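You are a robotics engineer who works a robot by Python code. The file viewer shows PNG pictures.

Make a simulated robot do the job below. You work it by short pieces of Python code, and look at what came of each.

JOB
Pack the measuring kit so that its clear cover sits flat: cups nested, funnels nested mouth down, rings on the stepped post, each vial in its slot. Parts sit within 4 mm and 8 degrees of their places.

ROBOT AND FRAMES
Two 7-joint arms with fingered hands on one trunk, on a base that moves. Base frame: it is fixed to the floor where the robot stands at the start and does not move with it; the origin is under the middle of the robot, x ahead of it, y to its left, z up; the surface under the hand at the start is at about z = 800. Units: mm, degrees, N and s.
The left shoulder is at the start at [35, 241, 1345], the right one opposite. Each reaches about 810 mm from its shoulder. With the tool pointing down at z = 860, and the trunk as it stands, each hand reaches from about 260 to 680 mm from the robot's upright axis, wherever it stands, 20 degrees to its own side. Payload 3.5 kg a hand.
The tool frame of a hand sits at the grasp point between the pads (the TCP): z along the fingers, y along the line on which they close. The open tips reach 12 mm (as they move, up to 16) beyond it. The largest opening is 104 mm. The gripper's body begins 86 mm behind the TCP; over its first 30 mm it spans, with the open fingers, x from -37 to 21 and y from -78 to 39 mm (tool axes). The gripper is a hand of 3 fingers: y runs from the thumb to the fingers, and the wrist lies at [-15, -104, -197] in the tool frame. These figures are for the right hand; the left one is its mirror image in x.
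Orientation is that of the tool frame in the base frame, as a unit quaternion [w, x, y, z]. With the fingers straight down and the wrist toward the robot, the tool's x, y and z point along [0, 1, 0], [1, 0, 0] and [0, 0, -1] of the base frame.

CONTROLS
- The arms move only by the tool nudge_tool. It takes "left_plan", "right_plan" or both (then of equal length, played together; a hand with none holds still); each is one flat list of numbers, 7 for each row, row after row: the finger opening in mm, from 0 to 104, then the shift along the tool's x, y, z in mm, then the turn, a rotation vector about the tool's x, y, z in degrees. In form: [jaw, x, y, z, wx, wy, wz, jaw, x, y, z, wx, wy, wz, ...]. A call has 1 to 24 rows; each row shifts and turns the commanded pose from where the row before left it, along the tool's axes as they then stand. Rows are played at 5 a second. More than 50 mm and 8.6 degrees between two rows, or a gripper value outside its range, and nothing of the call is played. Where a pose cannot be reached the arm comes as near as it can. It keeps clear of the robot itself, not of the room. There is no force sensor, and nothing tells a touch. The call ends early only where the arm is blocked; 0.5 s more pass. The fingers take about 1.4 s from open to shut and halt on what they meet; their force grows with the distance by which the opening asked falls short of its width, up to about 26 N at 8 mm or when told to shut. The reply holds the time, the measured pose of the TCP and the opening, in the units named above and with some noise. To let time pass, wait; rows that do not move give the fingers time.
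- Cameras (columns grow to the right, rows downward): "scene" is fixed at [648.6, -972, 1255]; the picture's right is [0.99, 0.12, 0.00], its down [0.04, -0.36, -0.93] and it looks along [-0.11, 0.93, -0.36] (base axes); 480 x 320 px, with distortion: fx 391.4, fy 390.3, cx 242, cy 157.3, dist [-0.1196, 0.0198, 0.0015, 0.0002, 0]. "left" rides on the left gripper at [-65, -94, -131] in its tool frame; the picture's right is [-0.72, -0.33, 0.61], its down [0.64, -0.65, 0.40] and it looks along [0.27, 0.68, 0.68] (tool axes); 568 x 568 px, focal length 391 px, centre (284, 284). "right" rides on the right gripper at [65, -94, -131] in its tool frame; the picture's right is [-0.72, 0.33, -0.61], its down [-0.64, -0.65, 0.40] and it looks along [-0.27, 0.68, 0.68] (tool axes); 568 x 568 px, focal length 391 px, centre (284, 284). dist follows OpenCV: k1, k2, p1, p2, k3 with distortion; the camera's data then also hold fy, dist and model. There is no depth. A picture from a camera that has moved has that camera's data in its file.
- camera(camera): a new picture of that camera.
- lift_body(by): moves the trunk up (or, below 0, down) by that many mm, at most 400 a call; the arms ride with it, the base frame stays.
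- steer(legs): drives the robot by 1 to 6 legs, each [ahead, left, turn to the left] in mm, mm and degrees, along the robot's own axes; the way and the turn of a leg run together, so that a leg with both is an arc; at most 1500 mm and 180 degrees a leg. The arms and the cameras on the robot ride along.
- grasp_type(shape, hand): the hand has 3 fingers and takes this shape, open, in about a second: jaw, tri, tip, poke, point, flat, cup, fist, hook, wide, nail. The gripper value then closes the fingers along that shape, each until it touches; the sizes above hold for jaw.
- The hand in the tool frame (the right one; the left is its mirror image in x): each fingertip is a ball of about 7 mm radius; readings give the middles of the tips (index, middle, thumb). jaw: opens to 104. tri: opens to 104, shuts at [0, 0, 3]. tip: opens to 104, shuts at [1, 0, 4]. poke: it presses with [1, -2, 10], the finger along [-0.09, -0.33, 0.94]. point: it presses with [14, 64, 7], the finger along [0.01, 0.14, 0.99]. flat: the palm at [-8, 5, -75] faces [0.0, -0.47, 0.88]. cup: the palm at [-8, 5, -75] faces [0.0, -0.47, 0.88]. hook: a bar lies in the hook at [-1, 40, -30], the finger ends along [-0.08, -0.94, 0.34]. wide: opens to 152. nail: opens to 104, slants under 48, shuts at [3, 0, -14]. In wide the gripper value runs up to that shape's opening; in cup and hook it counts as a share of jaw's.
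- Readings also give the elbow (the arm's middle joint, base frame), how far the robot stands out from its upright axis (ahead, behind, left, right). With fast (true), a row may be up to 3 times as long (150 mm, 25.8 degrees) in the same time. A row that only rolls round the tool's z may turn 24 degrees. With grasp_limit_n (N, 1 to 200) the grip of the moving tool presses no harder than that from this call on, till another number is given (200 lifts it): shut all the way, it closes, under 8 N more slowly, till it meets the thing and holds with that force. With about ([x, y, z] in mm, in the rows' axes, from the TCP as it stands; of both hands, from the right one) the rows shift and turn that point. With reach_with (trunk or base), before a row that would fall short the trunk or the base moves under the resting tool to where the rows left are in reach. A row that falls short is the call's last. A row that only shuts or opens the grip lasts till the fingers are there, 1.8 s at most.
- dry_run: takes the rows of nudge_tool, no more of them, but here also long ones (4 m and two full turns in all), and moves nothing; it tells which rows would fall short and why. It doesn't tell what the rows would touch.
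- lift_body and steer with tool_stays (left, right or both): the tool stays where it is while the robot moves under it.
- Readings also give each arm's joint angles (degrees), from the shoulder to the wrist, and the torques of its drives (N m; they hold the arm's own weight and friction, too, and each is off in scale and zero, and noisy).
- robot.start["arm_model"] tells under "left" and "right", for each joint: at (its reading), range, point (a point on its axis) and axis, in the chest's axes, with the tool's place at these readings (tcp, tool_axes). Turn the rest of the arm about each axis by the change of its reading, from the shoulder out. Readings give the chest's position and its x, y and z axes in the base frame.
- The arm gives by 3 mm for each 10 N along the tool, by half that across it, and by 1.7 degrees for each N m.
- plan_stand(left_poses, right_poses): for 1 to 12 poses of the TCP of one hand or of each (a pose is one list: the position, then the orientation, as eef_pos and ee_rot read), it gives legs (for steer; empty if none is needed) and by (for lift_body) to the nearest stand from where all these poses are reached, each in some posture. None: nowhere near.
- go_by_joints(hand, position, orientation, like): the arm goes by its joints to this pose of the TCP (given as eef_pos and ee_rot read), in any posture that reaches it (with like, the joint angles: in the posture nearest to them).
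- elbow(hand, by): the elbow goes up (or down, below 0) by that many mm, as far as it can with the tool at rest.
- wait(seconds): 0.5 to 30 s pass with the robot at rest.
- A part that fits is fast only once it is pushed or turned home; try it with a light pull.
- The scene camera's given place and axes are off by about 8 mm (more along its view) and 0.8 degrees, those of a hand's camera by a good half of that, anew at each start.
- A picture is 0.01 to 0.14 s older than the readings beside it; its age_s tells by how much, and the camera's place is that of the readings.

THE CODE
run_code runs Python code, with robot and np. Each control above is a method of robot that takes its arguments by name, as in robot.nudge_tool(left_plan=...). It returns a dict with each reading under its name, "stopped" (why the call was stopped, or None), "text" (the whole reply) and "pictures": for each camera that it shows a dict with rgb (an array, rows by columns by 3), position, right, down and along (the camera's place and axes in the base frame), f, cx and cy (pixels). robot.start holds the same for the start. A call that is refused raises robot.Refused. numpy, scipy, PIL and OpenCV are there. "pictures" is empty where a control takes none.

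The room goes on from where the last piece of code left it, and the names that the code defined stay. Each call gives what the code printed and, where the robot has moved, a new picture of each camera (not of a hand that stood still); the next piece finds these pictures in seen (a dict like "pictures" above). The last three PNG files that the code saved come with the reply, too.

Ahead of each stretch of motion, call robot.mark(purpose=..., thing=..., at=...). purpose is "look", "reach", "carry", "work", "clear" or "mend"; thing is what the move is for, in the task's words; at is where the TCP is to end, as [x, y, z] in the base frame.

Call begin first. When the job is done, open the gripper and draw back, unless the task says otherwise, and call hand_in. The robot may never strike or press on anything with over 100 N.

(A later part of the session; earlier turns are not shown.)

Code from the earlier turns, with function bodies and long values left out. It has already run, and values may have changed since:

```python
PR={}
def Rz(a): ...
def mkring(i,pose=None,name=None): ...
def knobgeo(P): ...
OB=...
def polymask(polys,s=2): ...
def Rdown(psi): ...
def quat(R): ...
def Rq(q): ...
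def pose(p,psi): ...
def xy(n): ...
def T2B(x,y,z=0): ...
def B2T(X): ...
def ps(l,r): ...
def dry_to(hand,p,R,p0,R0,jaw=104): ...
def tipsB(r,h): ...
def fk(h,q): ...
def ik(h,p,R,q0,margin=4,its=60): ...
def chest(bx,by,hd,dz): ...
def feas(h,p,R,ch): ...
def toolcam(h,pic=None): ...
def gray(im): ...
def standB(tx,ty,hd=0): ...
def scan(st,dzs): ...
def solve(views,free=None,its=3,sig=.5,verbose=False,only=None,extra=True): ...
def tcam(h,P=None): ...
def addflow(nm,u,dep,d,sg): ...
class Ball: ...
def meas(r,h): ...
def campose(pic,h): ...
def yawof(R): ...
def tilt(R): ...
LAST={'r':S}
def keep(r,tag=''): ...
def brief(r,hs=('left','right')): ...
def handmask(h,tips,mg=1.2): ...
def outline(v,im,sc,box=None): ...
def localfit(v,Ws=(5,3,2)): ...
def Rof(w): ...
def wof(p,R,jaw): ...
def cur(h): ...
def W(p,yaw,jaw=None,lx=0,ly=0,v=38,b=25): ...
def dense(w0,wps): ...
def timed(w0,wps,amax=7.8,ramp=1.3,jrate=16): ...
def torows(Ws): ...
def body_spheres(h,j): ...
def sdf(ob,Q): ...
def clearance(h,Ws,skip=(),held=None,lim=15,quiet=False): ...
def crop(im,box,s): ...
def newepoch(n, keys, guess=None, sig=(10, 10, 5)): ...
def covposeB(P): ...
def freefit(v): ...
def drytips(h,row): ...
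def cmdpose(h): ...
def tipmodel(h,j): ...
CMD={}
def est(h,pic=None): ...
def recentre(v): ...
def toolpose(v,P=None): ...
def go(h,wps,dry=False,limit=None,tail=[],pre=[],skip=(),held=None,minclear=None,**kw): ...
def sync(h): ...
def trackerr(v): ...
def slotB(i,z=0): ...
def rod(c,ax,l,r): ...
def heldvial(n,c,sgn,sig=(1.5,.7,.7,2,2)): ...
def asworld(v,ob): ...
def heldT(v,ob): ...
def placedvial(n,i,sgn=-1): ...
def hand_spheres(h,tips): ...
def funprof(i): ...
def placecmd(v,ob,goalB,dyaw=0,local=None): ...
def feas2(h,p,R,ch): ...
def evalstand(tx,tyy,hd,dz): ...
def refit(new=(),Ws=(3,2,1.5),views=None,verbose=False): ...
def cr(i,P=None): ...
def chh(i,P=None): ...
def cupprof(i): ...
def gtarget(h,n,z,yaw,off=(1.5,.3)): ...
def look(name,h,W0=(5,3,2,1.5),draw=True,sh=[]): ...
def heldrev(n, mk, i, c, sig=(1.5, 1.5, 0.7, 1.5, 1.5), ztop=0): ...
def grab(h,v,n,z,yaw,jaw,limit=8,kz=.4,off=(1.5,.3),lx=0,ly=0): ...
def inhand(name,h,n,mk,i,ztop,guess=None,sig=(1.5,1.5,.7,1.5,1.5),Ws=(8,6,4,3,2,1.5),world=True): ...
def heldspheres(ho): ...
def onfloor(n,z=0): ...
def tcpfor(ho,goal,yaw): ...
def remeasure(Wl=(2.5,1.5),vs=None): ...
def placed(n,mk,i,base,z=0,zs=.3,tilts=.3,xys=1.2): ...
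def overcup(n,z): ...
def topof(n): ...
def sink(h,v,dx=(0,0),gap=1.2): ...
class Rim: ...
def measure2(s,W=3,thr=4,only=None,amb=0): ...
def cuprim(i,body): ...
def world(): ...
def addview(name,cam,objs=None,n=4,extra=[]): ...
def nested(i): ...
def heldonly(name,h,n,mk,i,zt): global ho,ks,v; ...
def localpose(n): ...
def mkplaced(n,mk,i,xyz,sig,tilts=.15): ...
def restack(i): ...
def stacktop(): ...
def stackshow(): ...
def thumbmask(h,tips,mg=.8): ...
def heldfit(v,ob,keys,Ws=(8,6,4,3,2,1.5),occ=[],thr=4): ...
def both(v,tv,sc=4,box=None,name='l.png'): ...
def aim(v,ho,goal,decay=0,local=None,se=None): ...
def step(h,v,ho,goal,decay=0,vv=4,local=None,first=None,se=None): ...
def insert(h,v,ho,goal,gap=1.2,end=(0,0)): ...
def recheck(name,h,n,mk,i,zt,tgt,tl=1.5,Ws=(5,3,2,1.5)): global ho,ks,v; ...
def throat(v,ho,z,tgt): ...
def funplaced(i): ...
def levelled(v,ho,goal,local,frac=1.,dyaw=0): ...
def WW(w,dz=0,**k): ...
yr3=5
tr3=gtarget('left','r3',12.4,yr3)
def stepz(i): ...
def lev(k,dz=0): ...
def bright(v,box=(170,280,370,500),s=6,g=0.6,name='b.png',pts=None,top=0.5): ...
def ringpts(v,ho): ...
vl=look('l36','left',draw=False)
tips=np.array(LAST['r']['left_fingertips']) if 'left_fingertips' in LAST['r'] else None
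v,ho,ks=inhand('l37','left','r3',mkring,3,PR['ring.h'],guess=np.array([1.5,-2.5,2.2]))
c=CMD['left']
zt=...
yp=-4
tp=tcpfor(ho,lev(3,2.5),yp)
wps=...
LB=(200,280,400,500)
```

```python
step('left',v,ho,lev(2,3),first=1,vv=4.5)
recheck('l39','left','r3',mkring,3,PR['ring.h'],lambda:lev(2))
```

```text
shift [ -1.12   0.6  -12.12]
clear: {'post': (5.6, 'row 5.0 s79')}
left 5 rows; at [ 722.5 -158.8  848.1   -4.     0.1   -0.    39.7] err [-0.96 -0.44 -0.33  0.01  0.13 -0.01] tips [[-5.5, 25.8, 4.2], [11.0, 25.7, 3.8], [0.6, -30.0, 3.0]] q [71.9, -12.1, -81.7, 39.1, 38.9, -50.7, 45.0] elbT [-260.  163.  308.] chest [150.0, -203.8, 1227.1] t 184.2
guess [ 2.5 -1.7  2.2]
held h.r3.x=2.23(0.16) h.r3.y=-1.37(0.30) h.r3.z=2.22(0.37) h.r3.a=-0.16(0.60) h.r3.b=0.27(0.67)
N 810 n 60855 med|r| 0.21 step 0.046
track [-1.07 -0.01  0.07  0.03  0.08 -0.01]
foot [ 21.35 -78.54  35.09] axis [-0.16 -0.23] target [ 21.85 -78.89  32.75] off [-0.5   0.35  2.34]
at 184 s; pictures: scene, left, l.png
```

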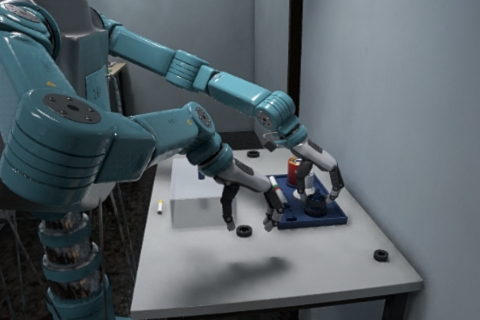

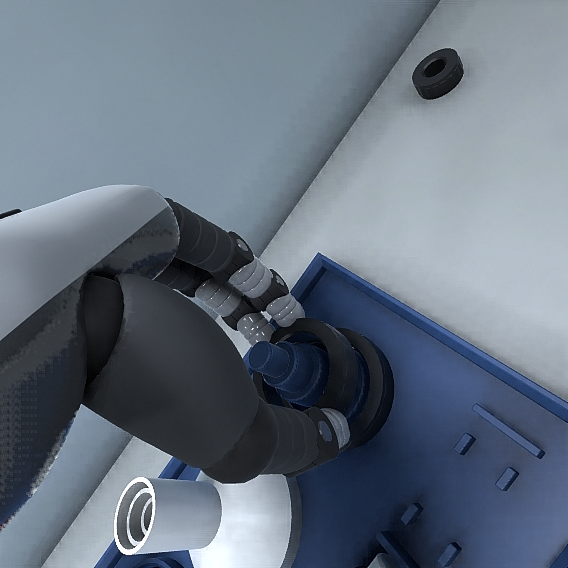

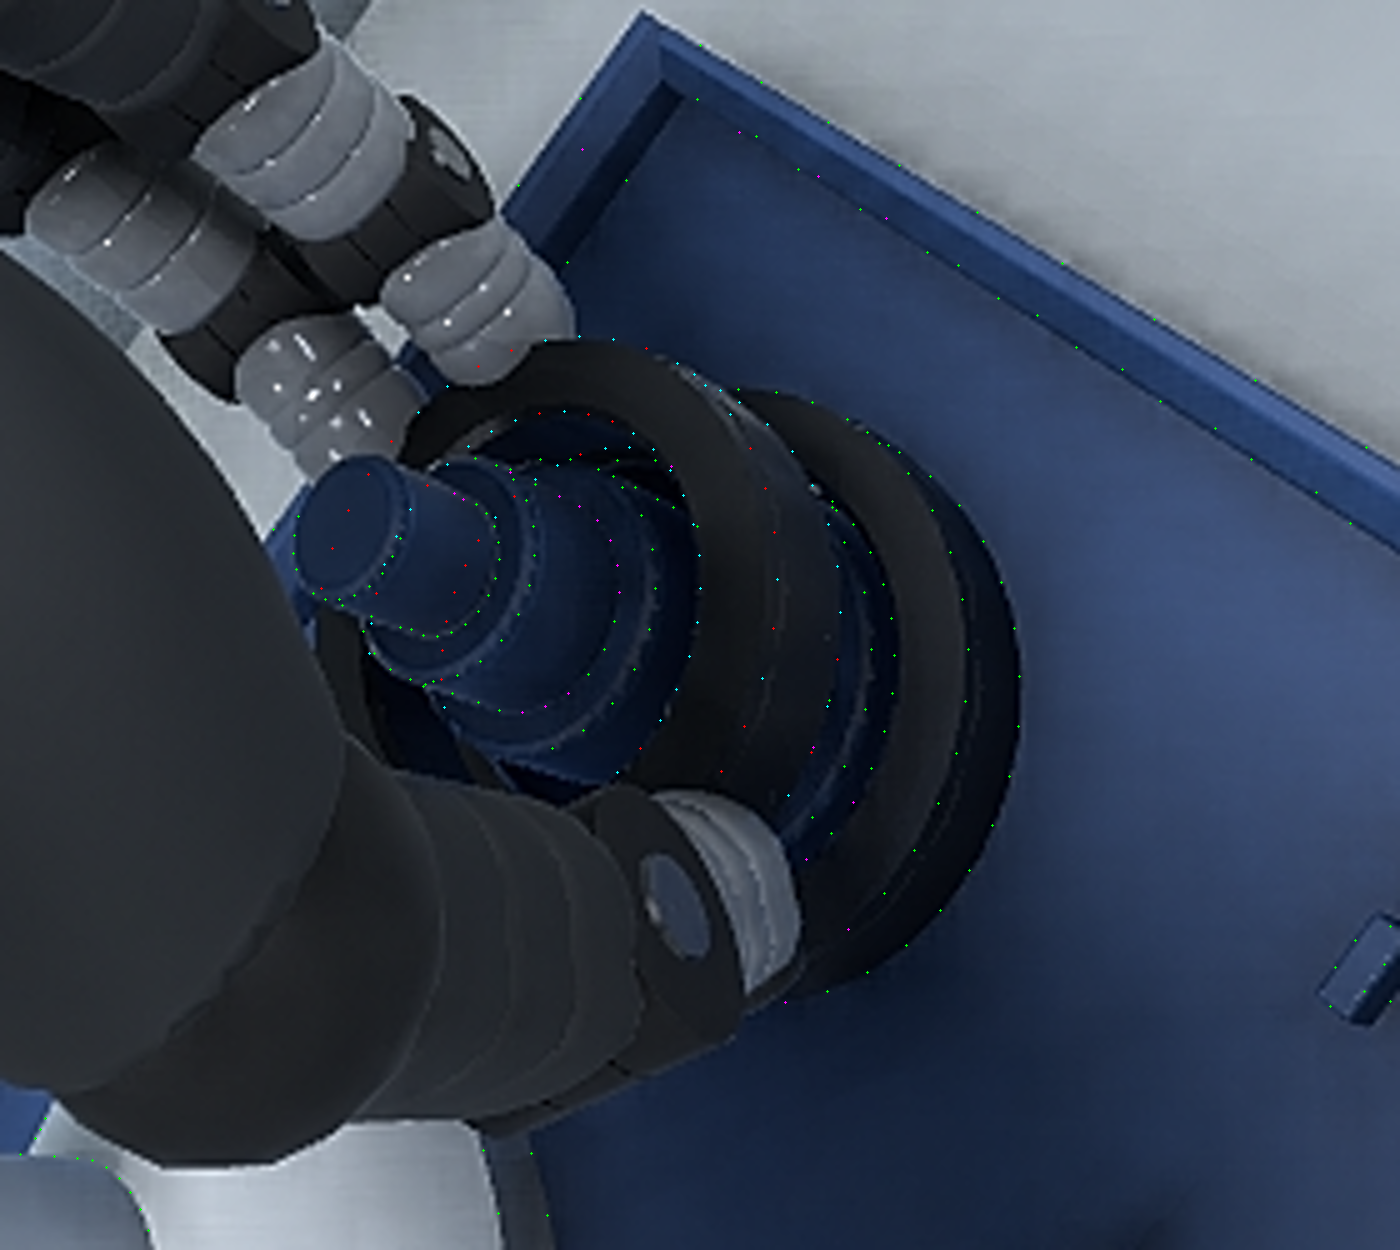

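```python
for k,val in zip(ks,(2.42,-1.63,2.23,-0.6,-0.9)): PR[k]=val
step('left',v,ho,lev(1,1.2),first=1,vv=4)
recheck('l40','left','r3',mkring,3,PR['ring.h'],lambda:lev(1))
```

```text
shift [  0.75  -0.21 -12.97]
clear: {'tray': (13.8, 'row 5.0 s23'), 'post': (1.3, 'row 4.5 s79'), 'r4': (3.3, 'row 5.0 s23')}
left 5 rows; at [ 724.2 -158.3  834.7   -4.     0.    -0.1   40.9] err [ 0.01  0.32 -0.75 -0.01  0.05 -0.08] tips [[-5.5, 25.8, 4.2], [10.7, 27.2, 3.0], [-1.9, -30.2, 3.4]] q [70.8, -14.2, -81.6, 34.1, 38.9, -47.7, 43.3] elbT [-264.  157.  302.] chest [149.9, -203.8, 1227.1] t 185.5
guess [ 2.4 -1.6  2.2]
held h.r3.x=2.41(0.16) h.r3.y=-1.46(0.30) h.r3.z=2.16(0.38) h.r3.a=0.30(0.64) h.r3.b=-1.26(0.75)
N 816 n 61274 med|r| 0.21 step 0.046
track [-0.4   0.33 -0.06  0.03  0.02 -0.07]
foot [ 22.57 -78.82  22.04] axis [0.71 1.16] target [ 21.85 -78.9   20.91] off [0.72 0.08 1.13]
at 185 s; pictures: scene, left, l.png
```

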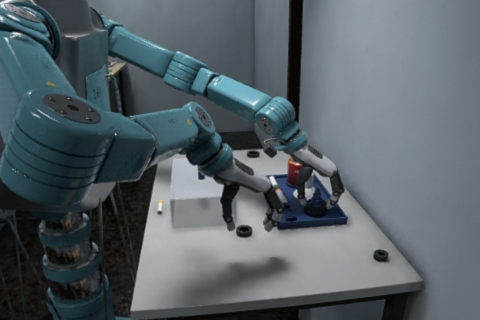

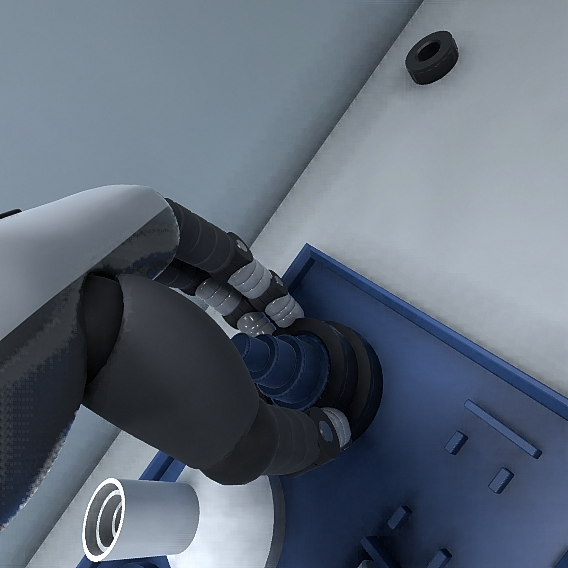

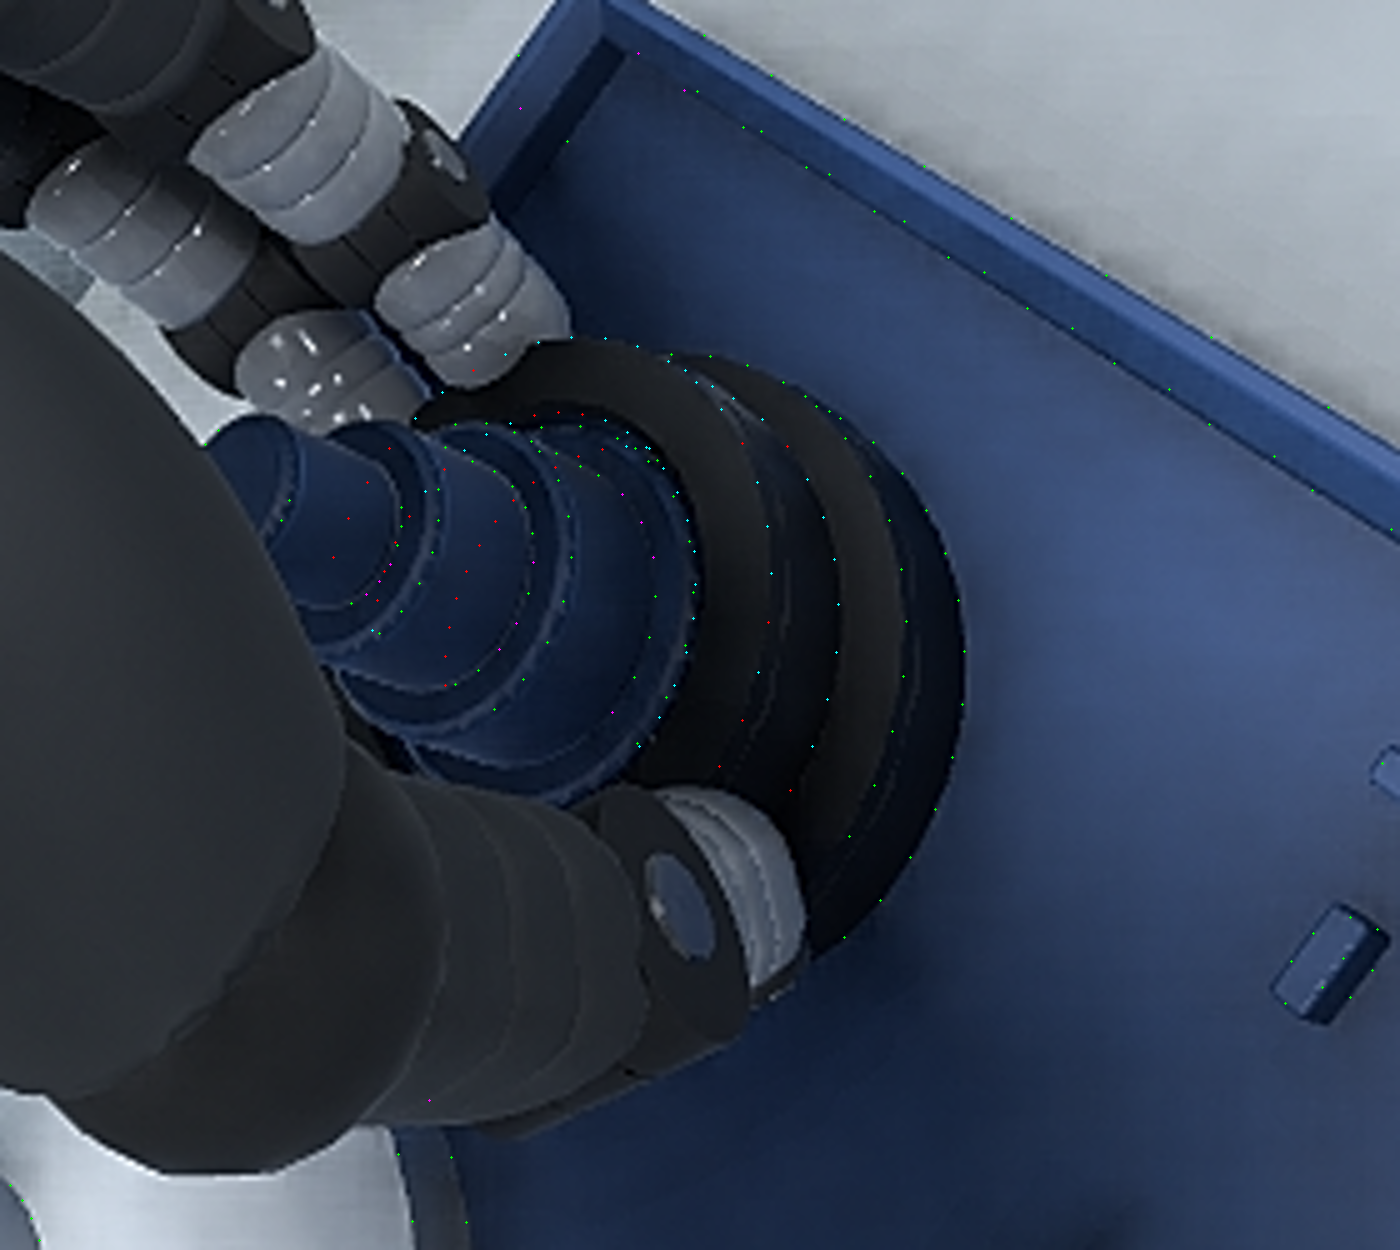

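```python
c=CMD['left']
robot.mark(purpose="clear",thing="ring",at=[float(c[0]),float(c[1]),float(c[2])+60])
go('left',[],tail=[60])
ob=mkplaced('r3',mkring,3,(PR['post.x'],PR['post.y'],PR['post.dh']),(1.5,1),tilts=.5)
v=look('l41','left',draw=False)
print({k:round(float(PR[k]),2) for k in PR if k.startswith(ob.tag)})
yr2=8
tr2=gtarget('left','r2',12.2,yr2,off=(1.5,-2))
wps=[W(c[:3]+[0,0,66],yp,60,v=26,b=14),W(T2B(-35,-10,108),yp,60,v=42,b=35),W(T2B(-65,230,100),yr2,60,v=45,b=50),W(tr2+[0,0,26],yr2,60,v=30)]
go('left',wps+[W(tr2,yr2,60,v=10)],dry=True,skip=('r2',))
```

```text
left 1 rows; at [ 723.  -158.4  834.2   -3.9    0.1   -0.    59.4] err [-1.22  0.24 -1.26  0.06  0.11 -0.04] tips [[-6.1, 37.3, 3.5], [11.2, 36.8, 3.7], [0.0, -37.4, 2.6]] q [70.8, -14.2, -81.6, 34.1, 38.9, -47.7, 43.3] elbT [-264.  157.  302.] chest [150.0, -203.9, 1227.1] t 186.8
N 827 n 61761 med|r| 0.211 step 0.068
track [-0.61  0.4  -1.13  0.04  0.07 -0.06]
{'q24.r3.x': 23.08, 'q24.r3.y': -79.05, 'q24.r3.z': 12.08, 'q24.r3.a': 0.17, 'q24.r3.b': -0.11}
clear: {'tray': (10.9, 'row 0.0 s47'), 'post': (11.2, 'row 0.0 s79'), 'r4': (5.2, 'row 0.0 s79'), 'r3': (4.5, 'row 0.0 s79'), 'table': (0.7, 'row 18.0 s23')}
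DRY 18 every row is in reach
at 187 s; pictures: scene, left
```

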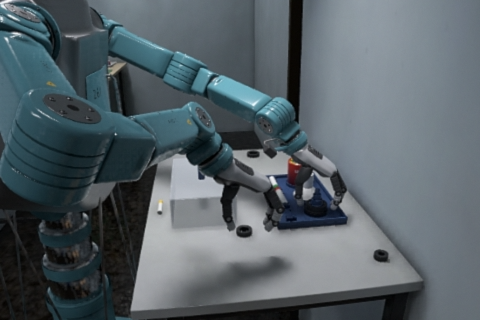

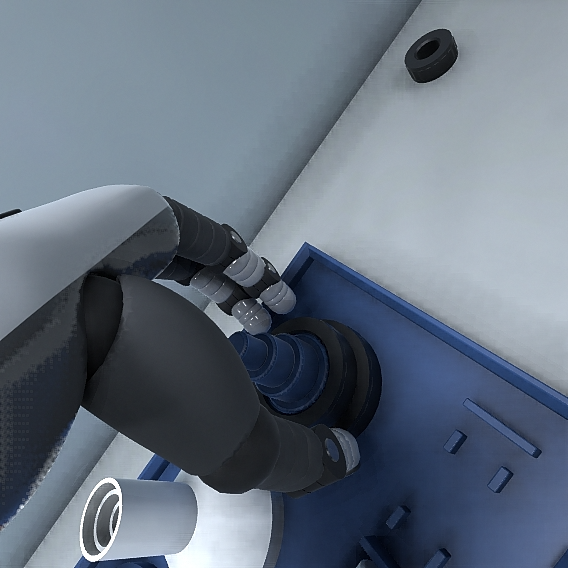

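```python
robot.mark(purpose="reach",thing="ring",at=[float(a) for a in tr2])
go('left',wps)
vl=look('l42','left')
print(xy('r2'),PR['r2.r'],PR['r2.ri'])
```

```text
clear: {'tray': (10.9, 'row 0.0 s47'), 'post': (11.2, 'row 0.0 s79'), 'r4': (5.2, 'row 0.0 s79'), 'r3': (4.5, 'row 0.0 s79')}
left 15 rows; at [541.4 223.9 839.6   7.9  -0.    0.1  59.8] err [-0.18 -0.07  0.49 -0.12 -0.04  0.09] tips [[-6.1, 37.3, 3.5], [11.2, 36.8, 3.7], [0.0, -37.4, 2.6]] q [64.3, 61.5, -83.4, 99.0, 41.6, -42.9, 50.3] elbT [-378.  506.  336.] chest [150.1, -203.9, 1226.8] t 190.3
N 833 n 61868 med|r| 0.211 step 0.066
track [ 0.78  0.16  0.71 -0.14 -0.09  0.1 ]
[539.30125273 225.1704534 ] 20.855908785885006 13.816755023742473
at 190 s; pictures: scene, left, l.png
```

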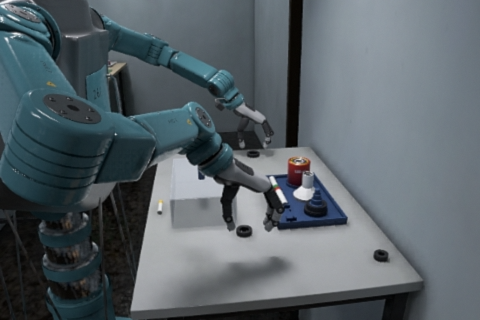

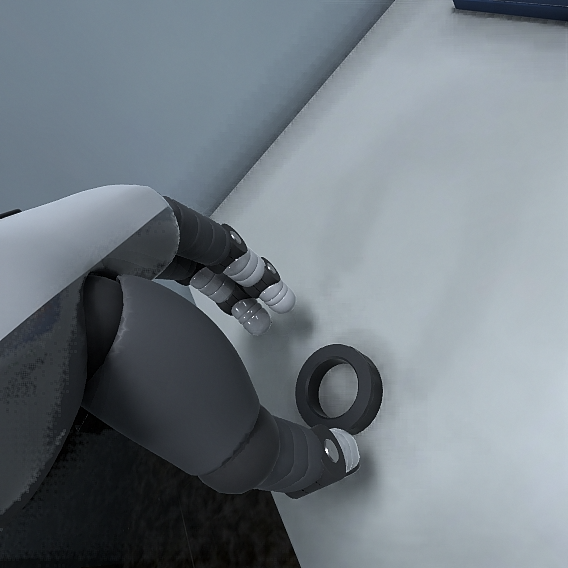

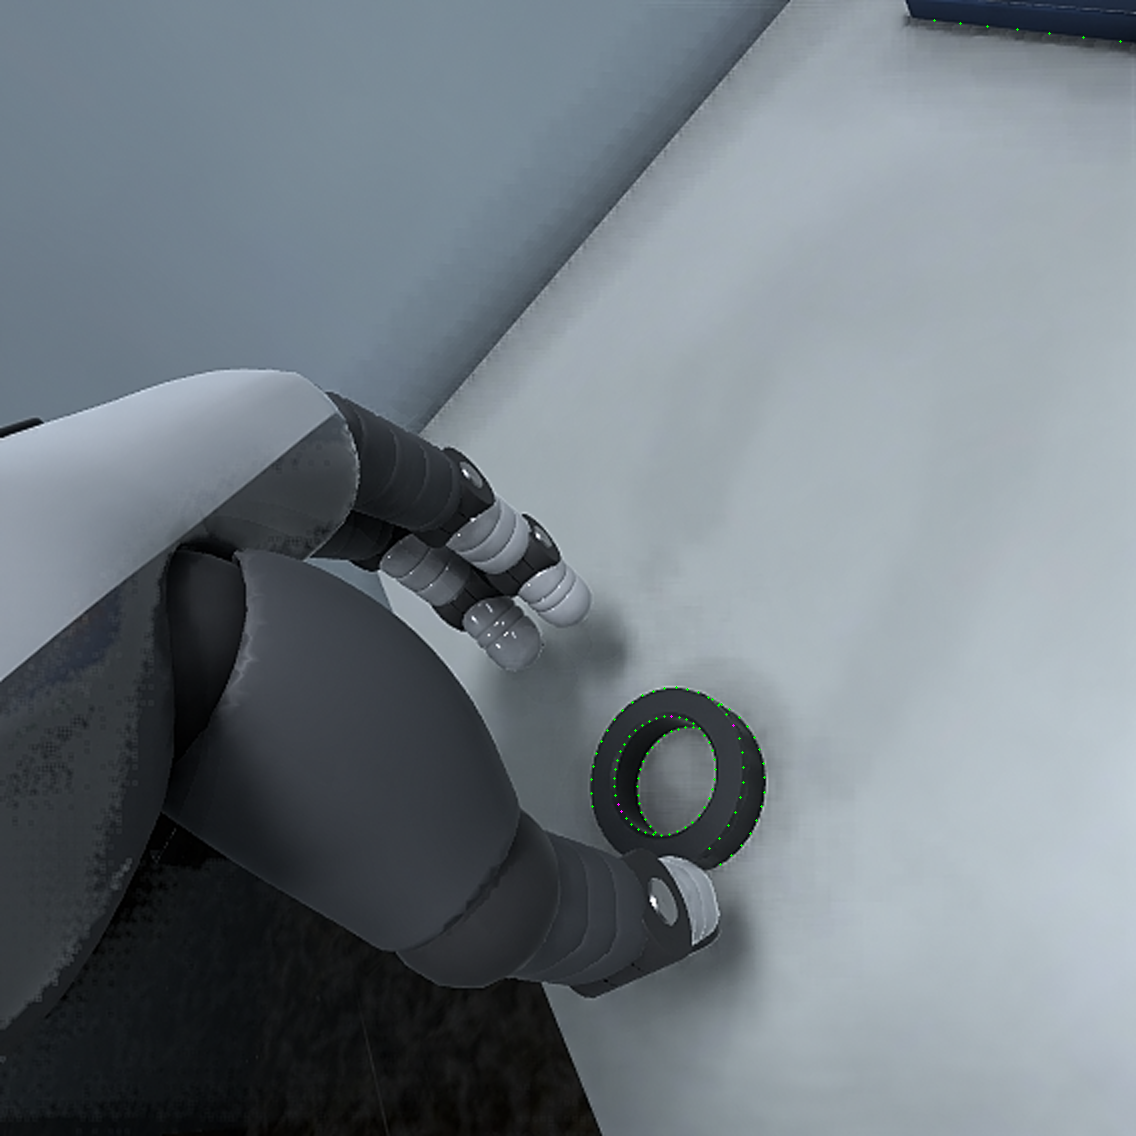

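```python
grab('left',vl,'r2',12.2,yr2,58,off=(2,-2))
OB.pop('r2',None)
tips=np.array(LAST['r']['left_fingertips']); gy=(tips[:2,1].mean()+tips[2,1])/2
v,ho,ks=inhand('l43','left','r2',mkring,2,PR['ring.h'],guess=np.array([2.2,gy,2.2]))
```

```text
clear: {'table': (0.4, 'row 4.0 s23')}
left 6 rows; at [541.6 223.1 814.7   7.9  -0.1   0.1  35.1] err [ 0.57 -0.23  1.9  -0.11 -0.06  0.09] tips [[-6.5, 23.4, 4.6], [11.1, 23.6, 4.8], [0.3, -26.9, 3.3]] q [63.1, 59.6, -85.8, 95.8, 38.5, -39.8, 52.8] elbT [-373.  500.  326.] chest [150.0, -204.9, 1225.2] t 192.9
guess [ 2.2 -1.7  2.2]
held h.r2.x=2.14(0.21) h.r2.y=-1.84(0.37) h.r2.z=2.61(0.53) h.r2.a=-0.62(0.51) h.r2.b=0.39(0.53)
N 833 n 61868 med|r| 0.211 step 0.046
track [ 0.57 -0.23  1.9  -0.11 -0.06  0.09]
at 193 s; pictures: scene, left, l.png
```

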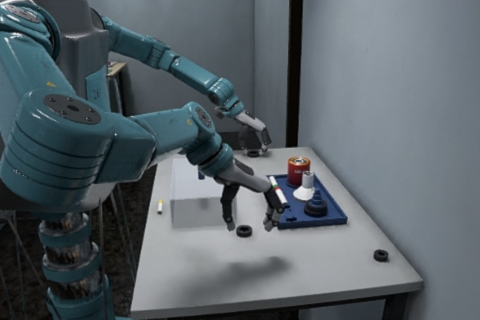

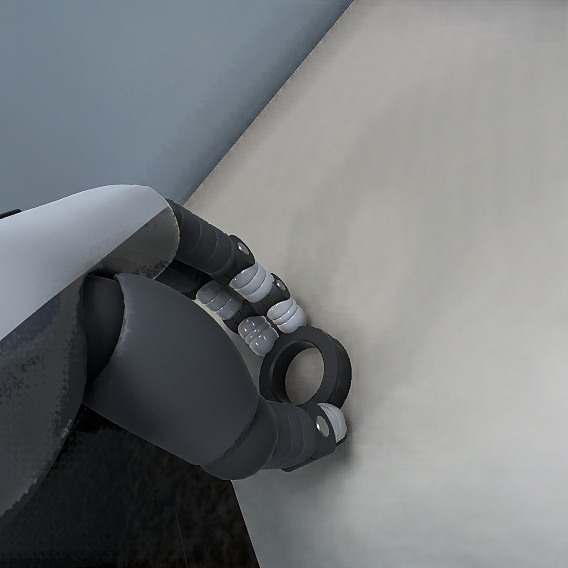

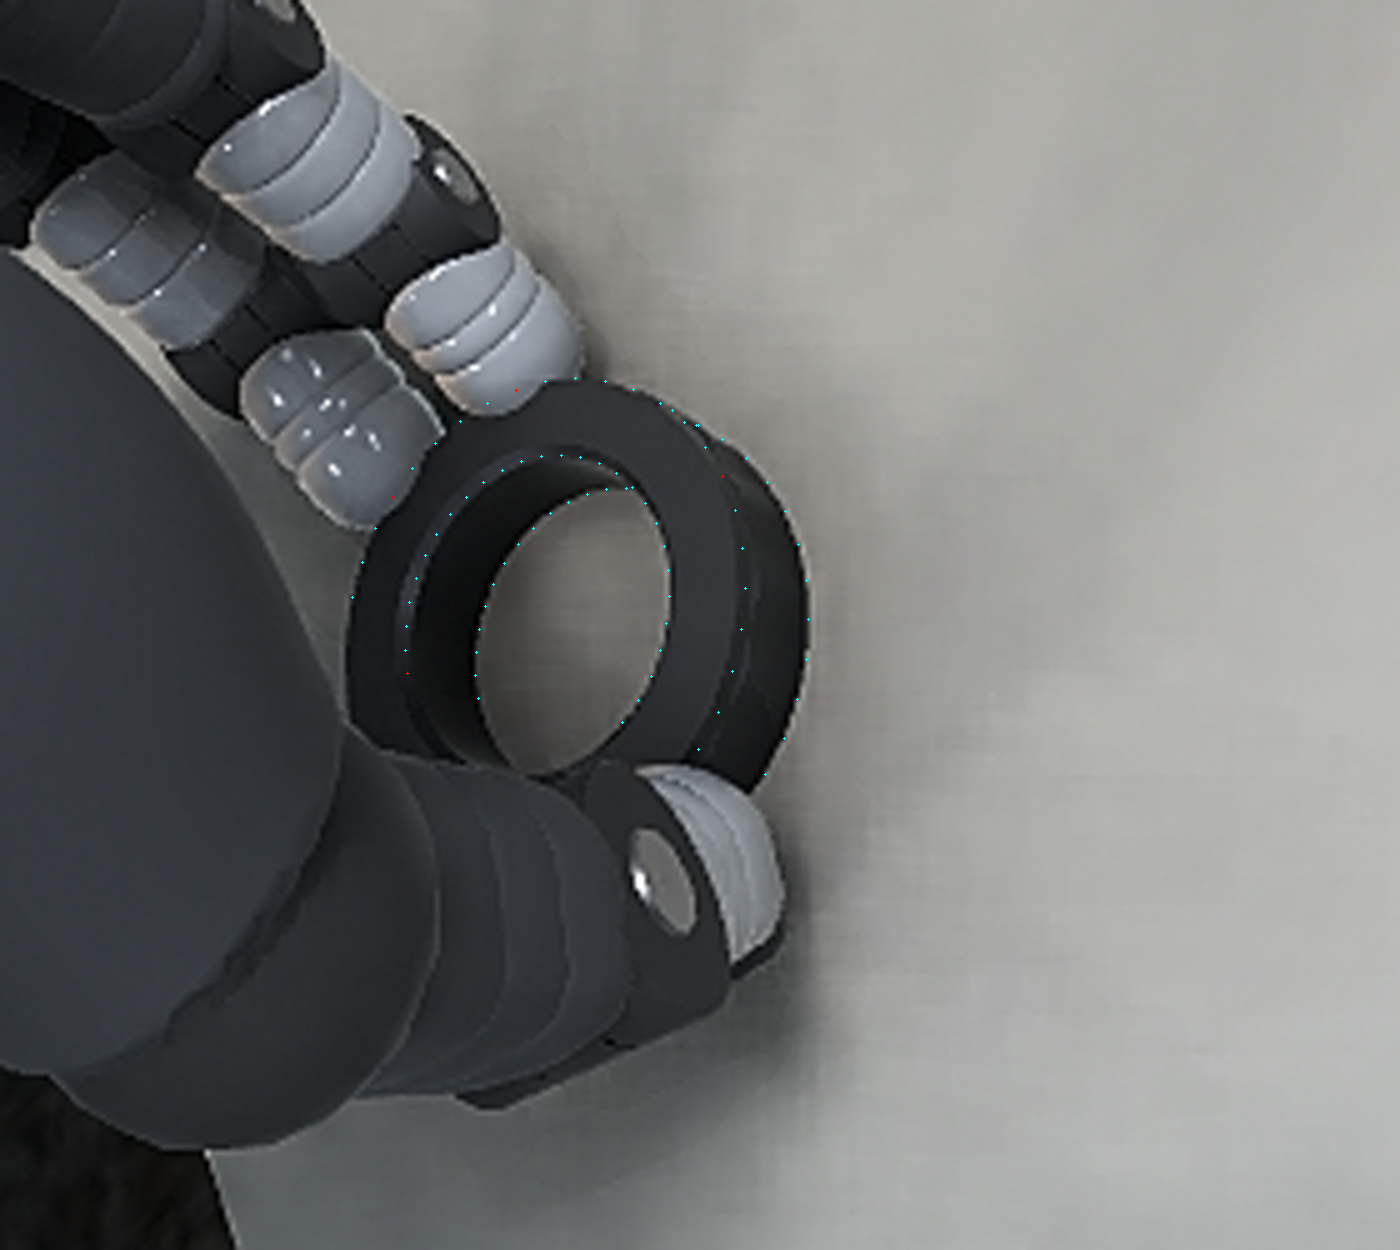

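```python
c=CMD['left']; yp=-4
tp=tcpfor(ho,lev(4,2.5),yp)+Rz(yp)@np.array([-.5,0,0])
zt=800.9+100
wps=[W(c[:3]+[0,0,18],yr2,v=16,b=10),W(T2B(-58,240,106),yr2,v=34,b=40),W(T2B(-35,-10,108),yp,v=42,b=35),W([tp[0],tp[1],zt],yp,v=30,b=10),W(tp,yp,v=12)]
robot.mark(purpose="carry",thing="ring",at=[float(tp[0]),float(tp[1]),float(tp[2])-25])
go('left',wps,held=heldspheres(ho))
recheck('l44','left','r2',mkring,2,PR['ring.h'],lambda:lev(3))
bright(v,box=LB,pts=ringpts(v,ho))
```

```text
clear: {'post': (4.8, 'row 17.0 s148'), 'table': (-1.3, 'row 0.0 s109')}
left 17 rows; at [ 726.3 -158.   871.6   -3.7    0.1    0.1   34. ] err [ 3.49  0.52 -1.15  0.27  0.11  0.08] tips [[-6.5, 21.6, 3.7], [11.1, 23.4, 4.6], [0.3, -26.9, 3.3]] q [75.2, -11.0, -83.5, 42.2, 42.1, -53.3, 46.3] elbT [-253.  169.  321.] chest [150.0, -205.0, 1225.2] t 196.8
guess [ 2.1 -1.8  2.6]
held h.r2.x=2.42(0.16) h.r2.y=-1.89(0.31) h.r2.z=2.60(0.37) h.r2.a=-0.99(0.66) h.r2.b=-0.27(0.57)
N 839 n 62363 med|r| 0.211 step 0.046
track [ 2.84 -0.15 -1.2   0.2   0.16  0.06]
foot [ 24.13 -79.43  57.76] axis [-0.72  0.46] target [ 21.86 -78.91  44.6 ] off [ 2.27 -0.52 13.16]
at 197 s; pictures: scene, left, l.png, b.png
```

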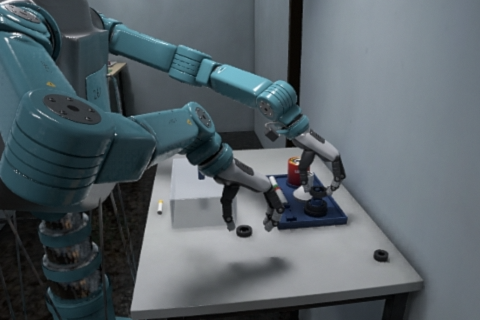

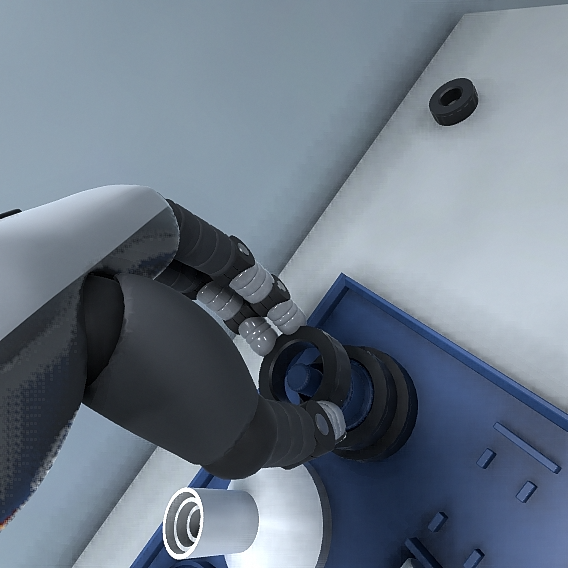

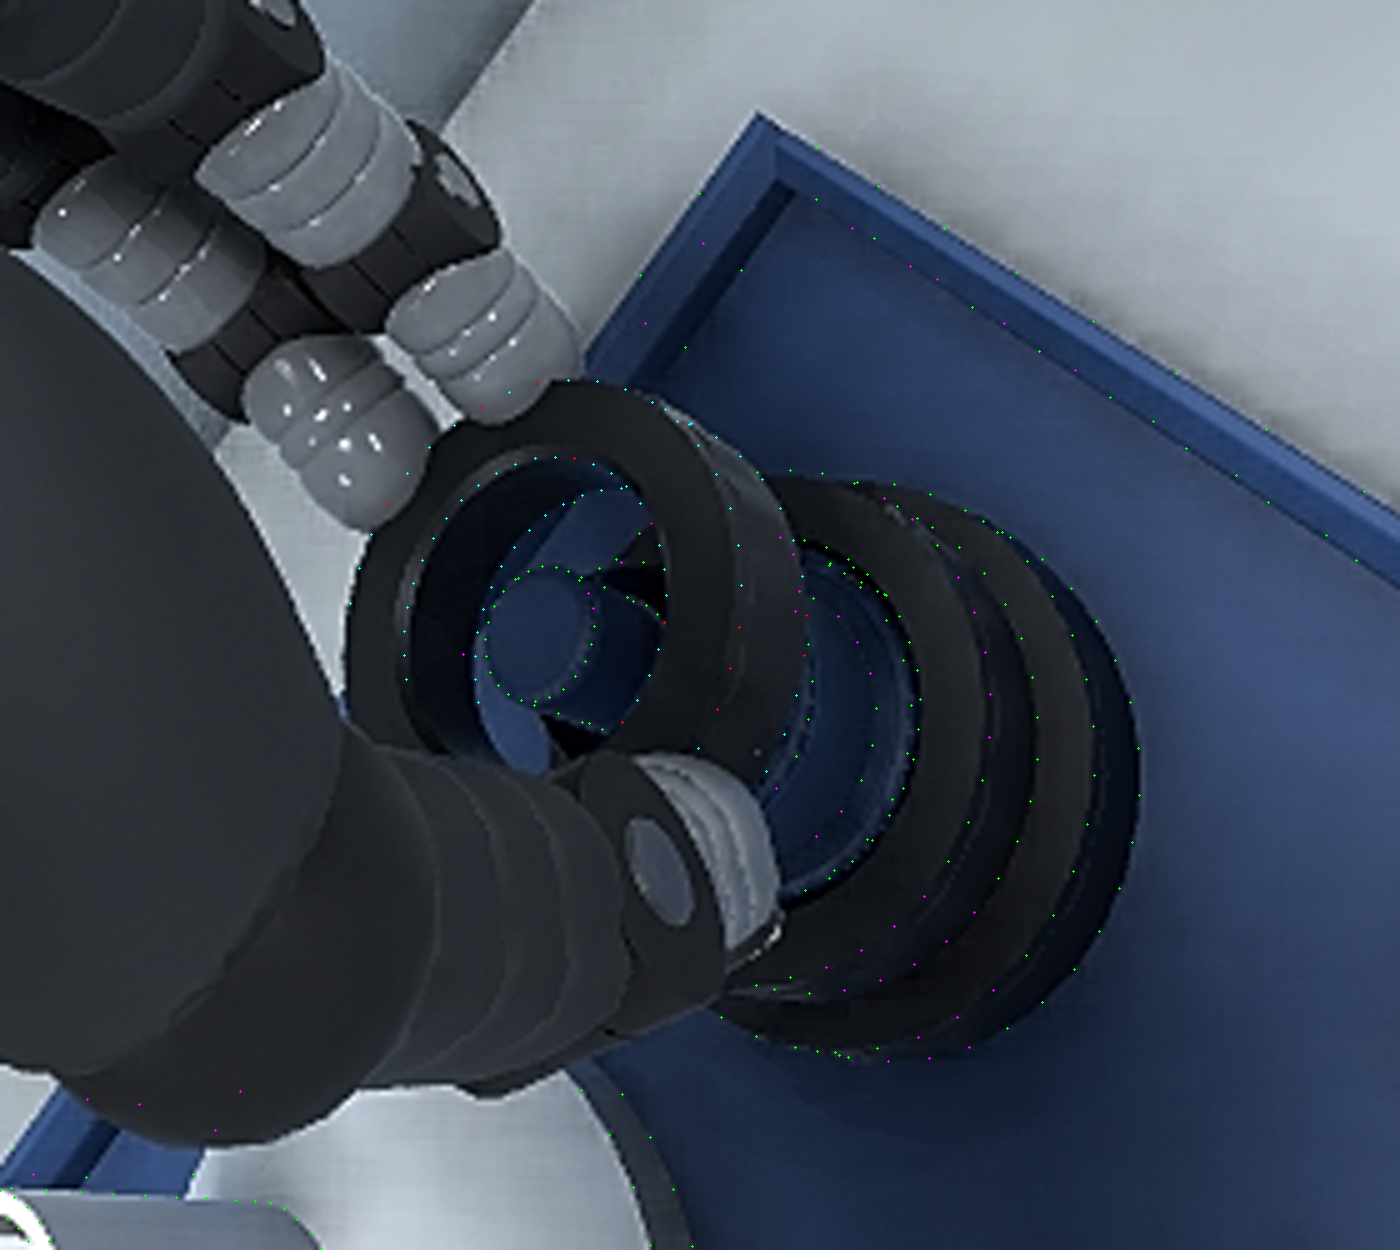

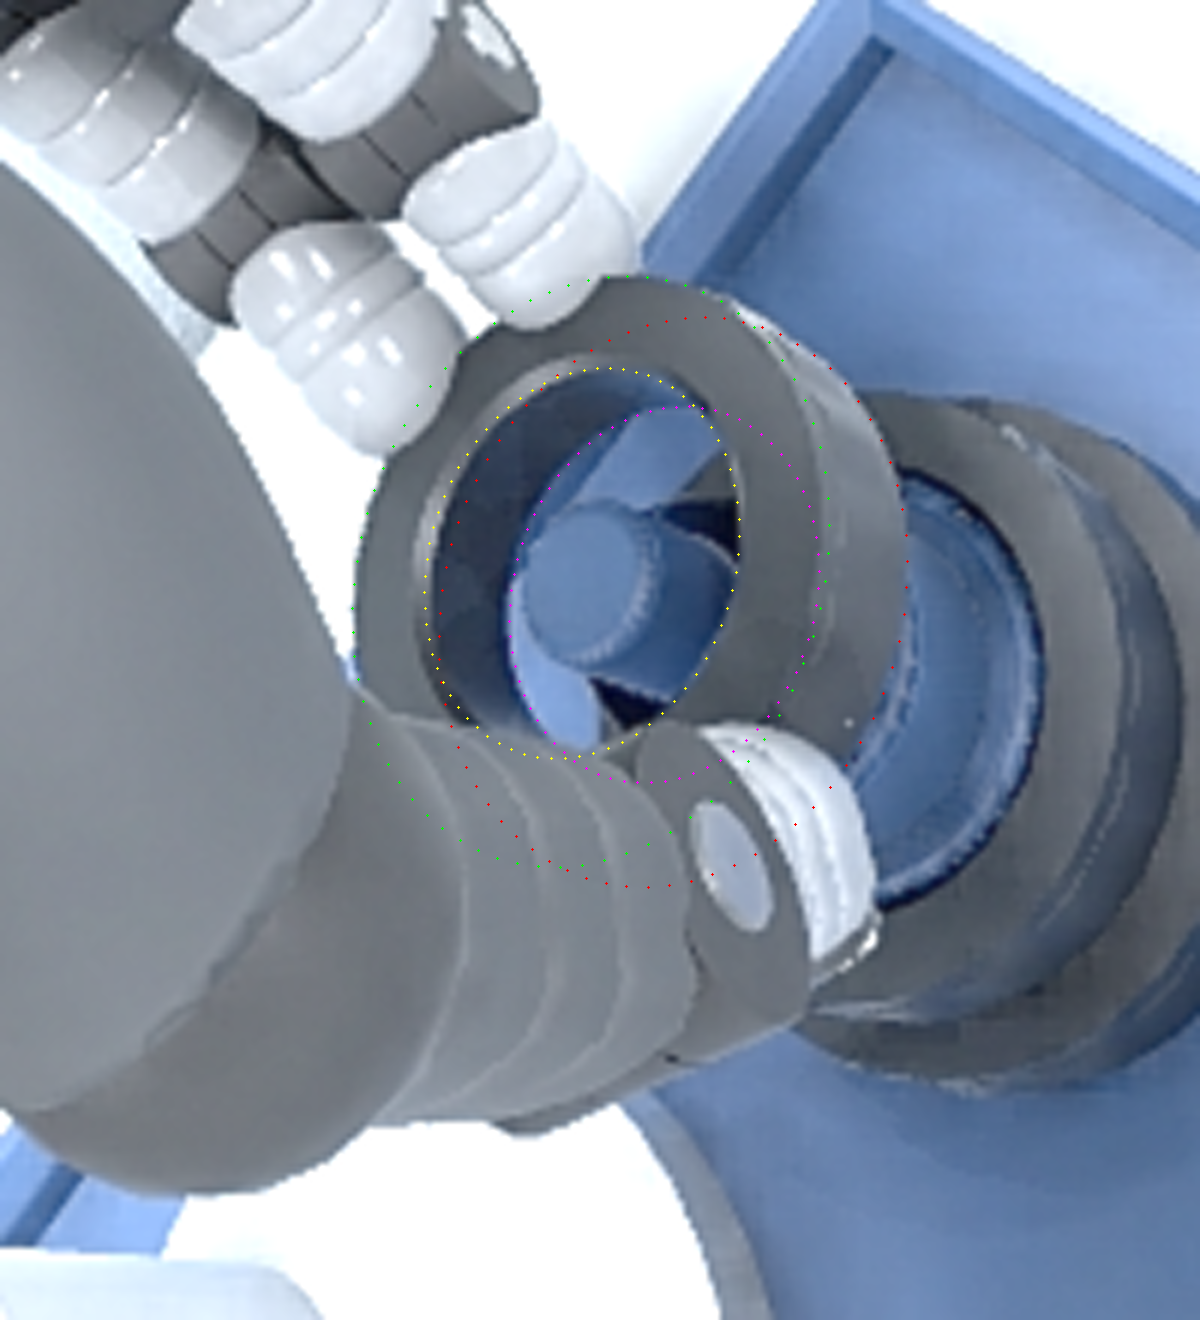

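```python
keepv=[PR[k] for k in ks]
step('left',v,ho,lev(3,3.2),first=1,vv=4.5,decay=0.2)
recheck('l45','left','r2',mkring,2,PR['ring.h'],lambda:lev(3))
```

```text
shift [-1.76 -0.08 -9.96]
clear: {'post': (8.7, 'row 4.0 s23')}
left 4 rows; at [ 722.  -158.7  862.5   -3.8    0.2    0.1   34. ] err [ 0.98 -0.08 -0.23  0.22  0.18  0.05] tips [[-6.5, 21.6, 3.7], [11.1, 23.4, 4.6], [0.3, -26.9, 3.3]] q [74.2, -10.6, -83.9, 43.0, 41.0, -52.9, 47.3] elbT [-255.  173.  315.] chest [150.0, -204.9, 1225.2] t 197.8
guess [ 2.4 -1.9  2.6]
held h.r2.x=2.37(0.17) h.r2.y=-1.81(0.30) h.r2.z=2.59(0.37) h.r2.a=-0.50(0.72) h.r2.b=0.11(0.61)
N 845 n 62875 med|r| 0.211 step 0.054
track [0.89 0.41 0.42 0.26 0.12 0.13]
foot [ 20.65 -78.01  49.44] axis [-0.44 -0.12] target [ 21.86 -78.91  44.61] off [-1.21  0.89  4.83]
at 198 s; pictures: scene, left, l.png
```

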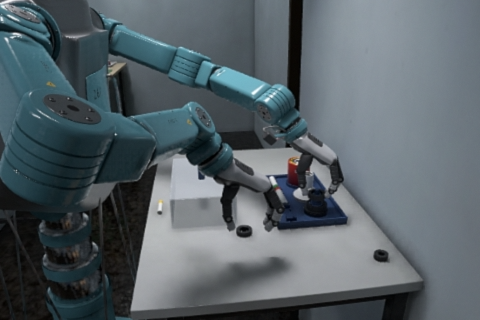

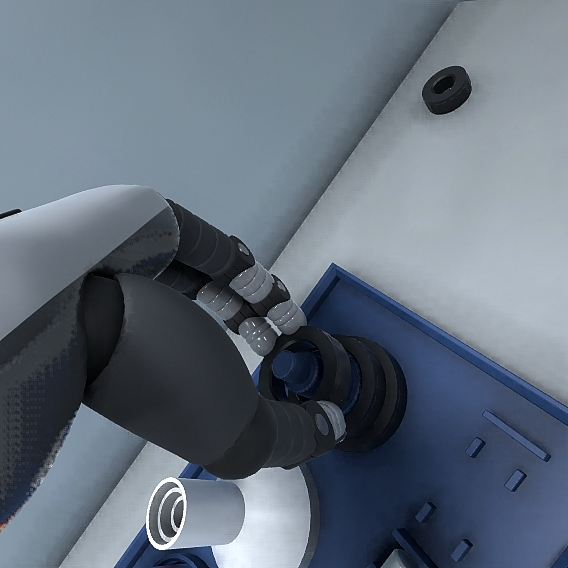

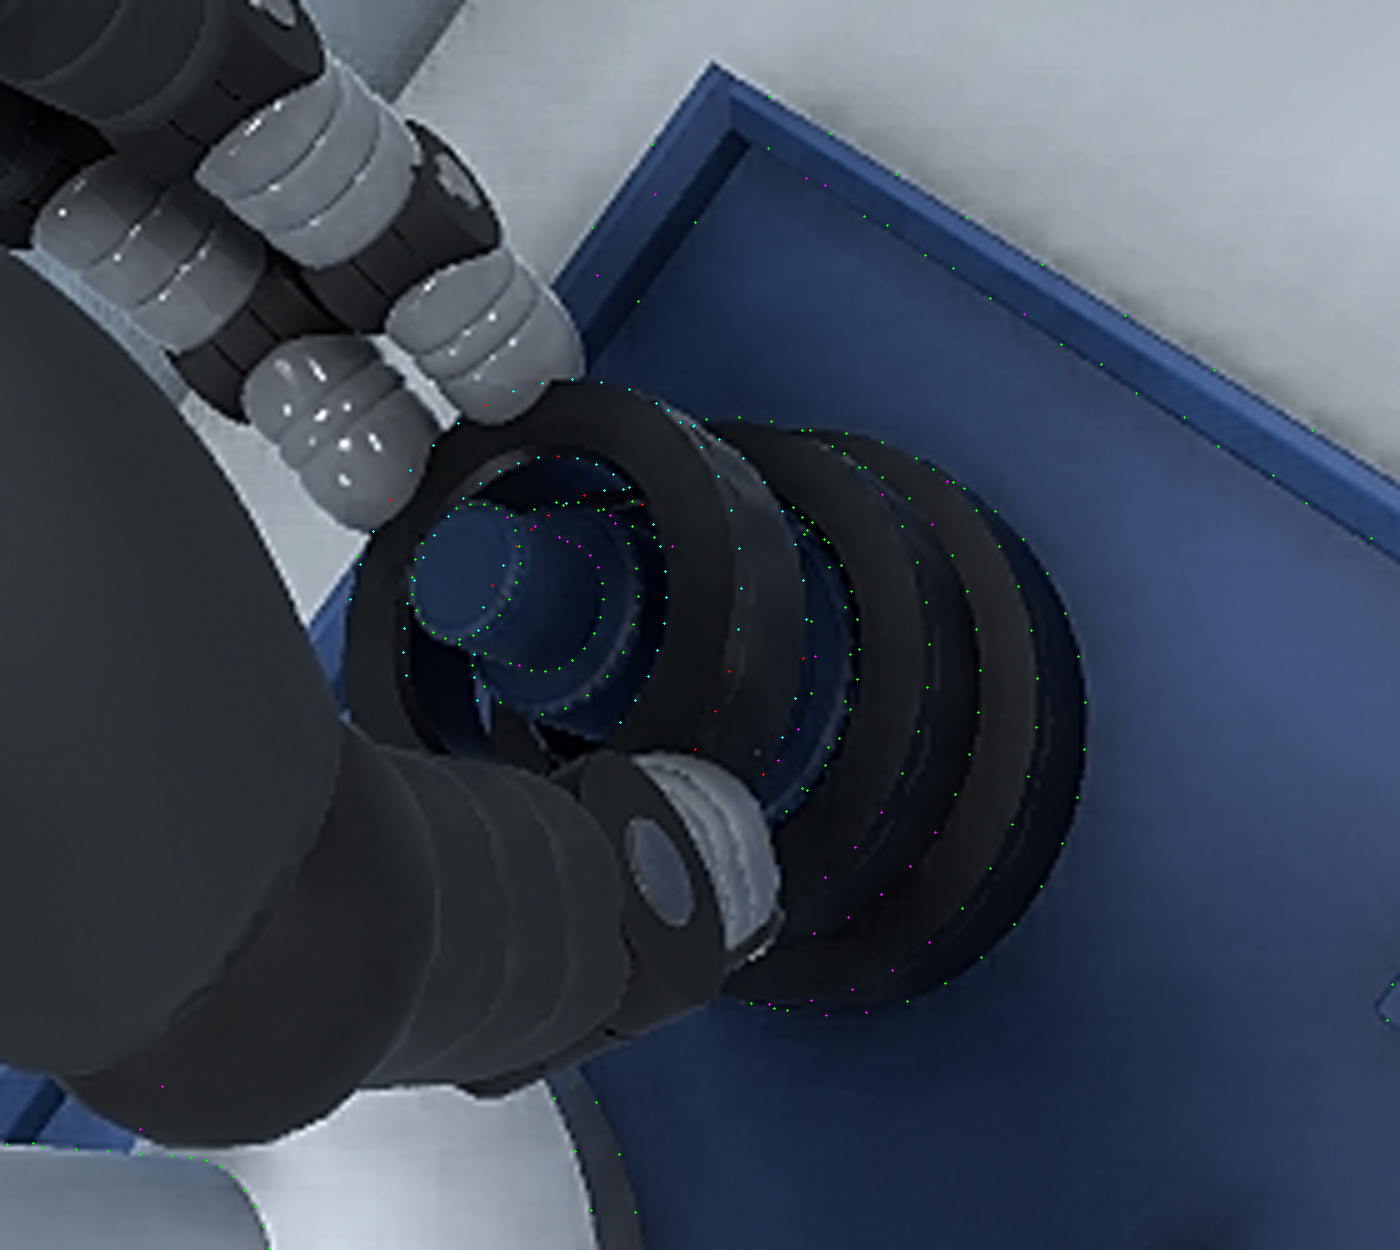

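```python
step('left',v,ho,lev(2,1.2)+Rz(14)@np.array([-.4,.25,0]),first=1.5,vv=4)
recheck('l46','left','r2',mkring,2,PR['ring.h'],lambda:lev(2))
```

```text
shift [  0.94  -0.43 -15.48]
clear: {'post': (4.2, 'row 5.5 s79'), 'r4': (14.6, 'row 6.0 s23'), 'r3': (3.5, 'row 6.0 s23')}
left 6 rows; at [ 721.7 -158.5  847.8   -3.7    0.1    0.1   34. ] err [-0.31  0.58  0.49  0.27  0.07  0.06] tips [[-6.5, 21.6, 3.7], [11.7, 23.5, 3.5], [0.3, -26.9, 3.3]] q [72.8, -12.0, -84.1, 39.5, 40.4, -50.5, 46.4] elbT [-256.  165.  309.] chest [149.9, -204.9, 1225.2] t 199.3
guess [ 2.4 -1.8  2.6]
held h.r2.x=2.51(0.17) h.r2.y=-1.80(0.30) h.r2.z=2.58(0.38) h.r2.a=-0.16(0.74) h.r2.b=-1.28(0.68)
N 851 n 63353 med|r| 0.211 step 0.047
track [-0.16  0.52  1.22  0.24  0.08  0.11]
foot [ 20.4  -78.4   34.77] axis [0.28 1.14] target [ 21.87 -78.91  32.77] off [-1.47  0.51  2.  ]
at 199 s; pictures: scene, left, l.png
```

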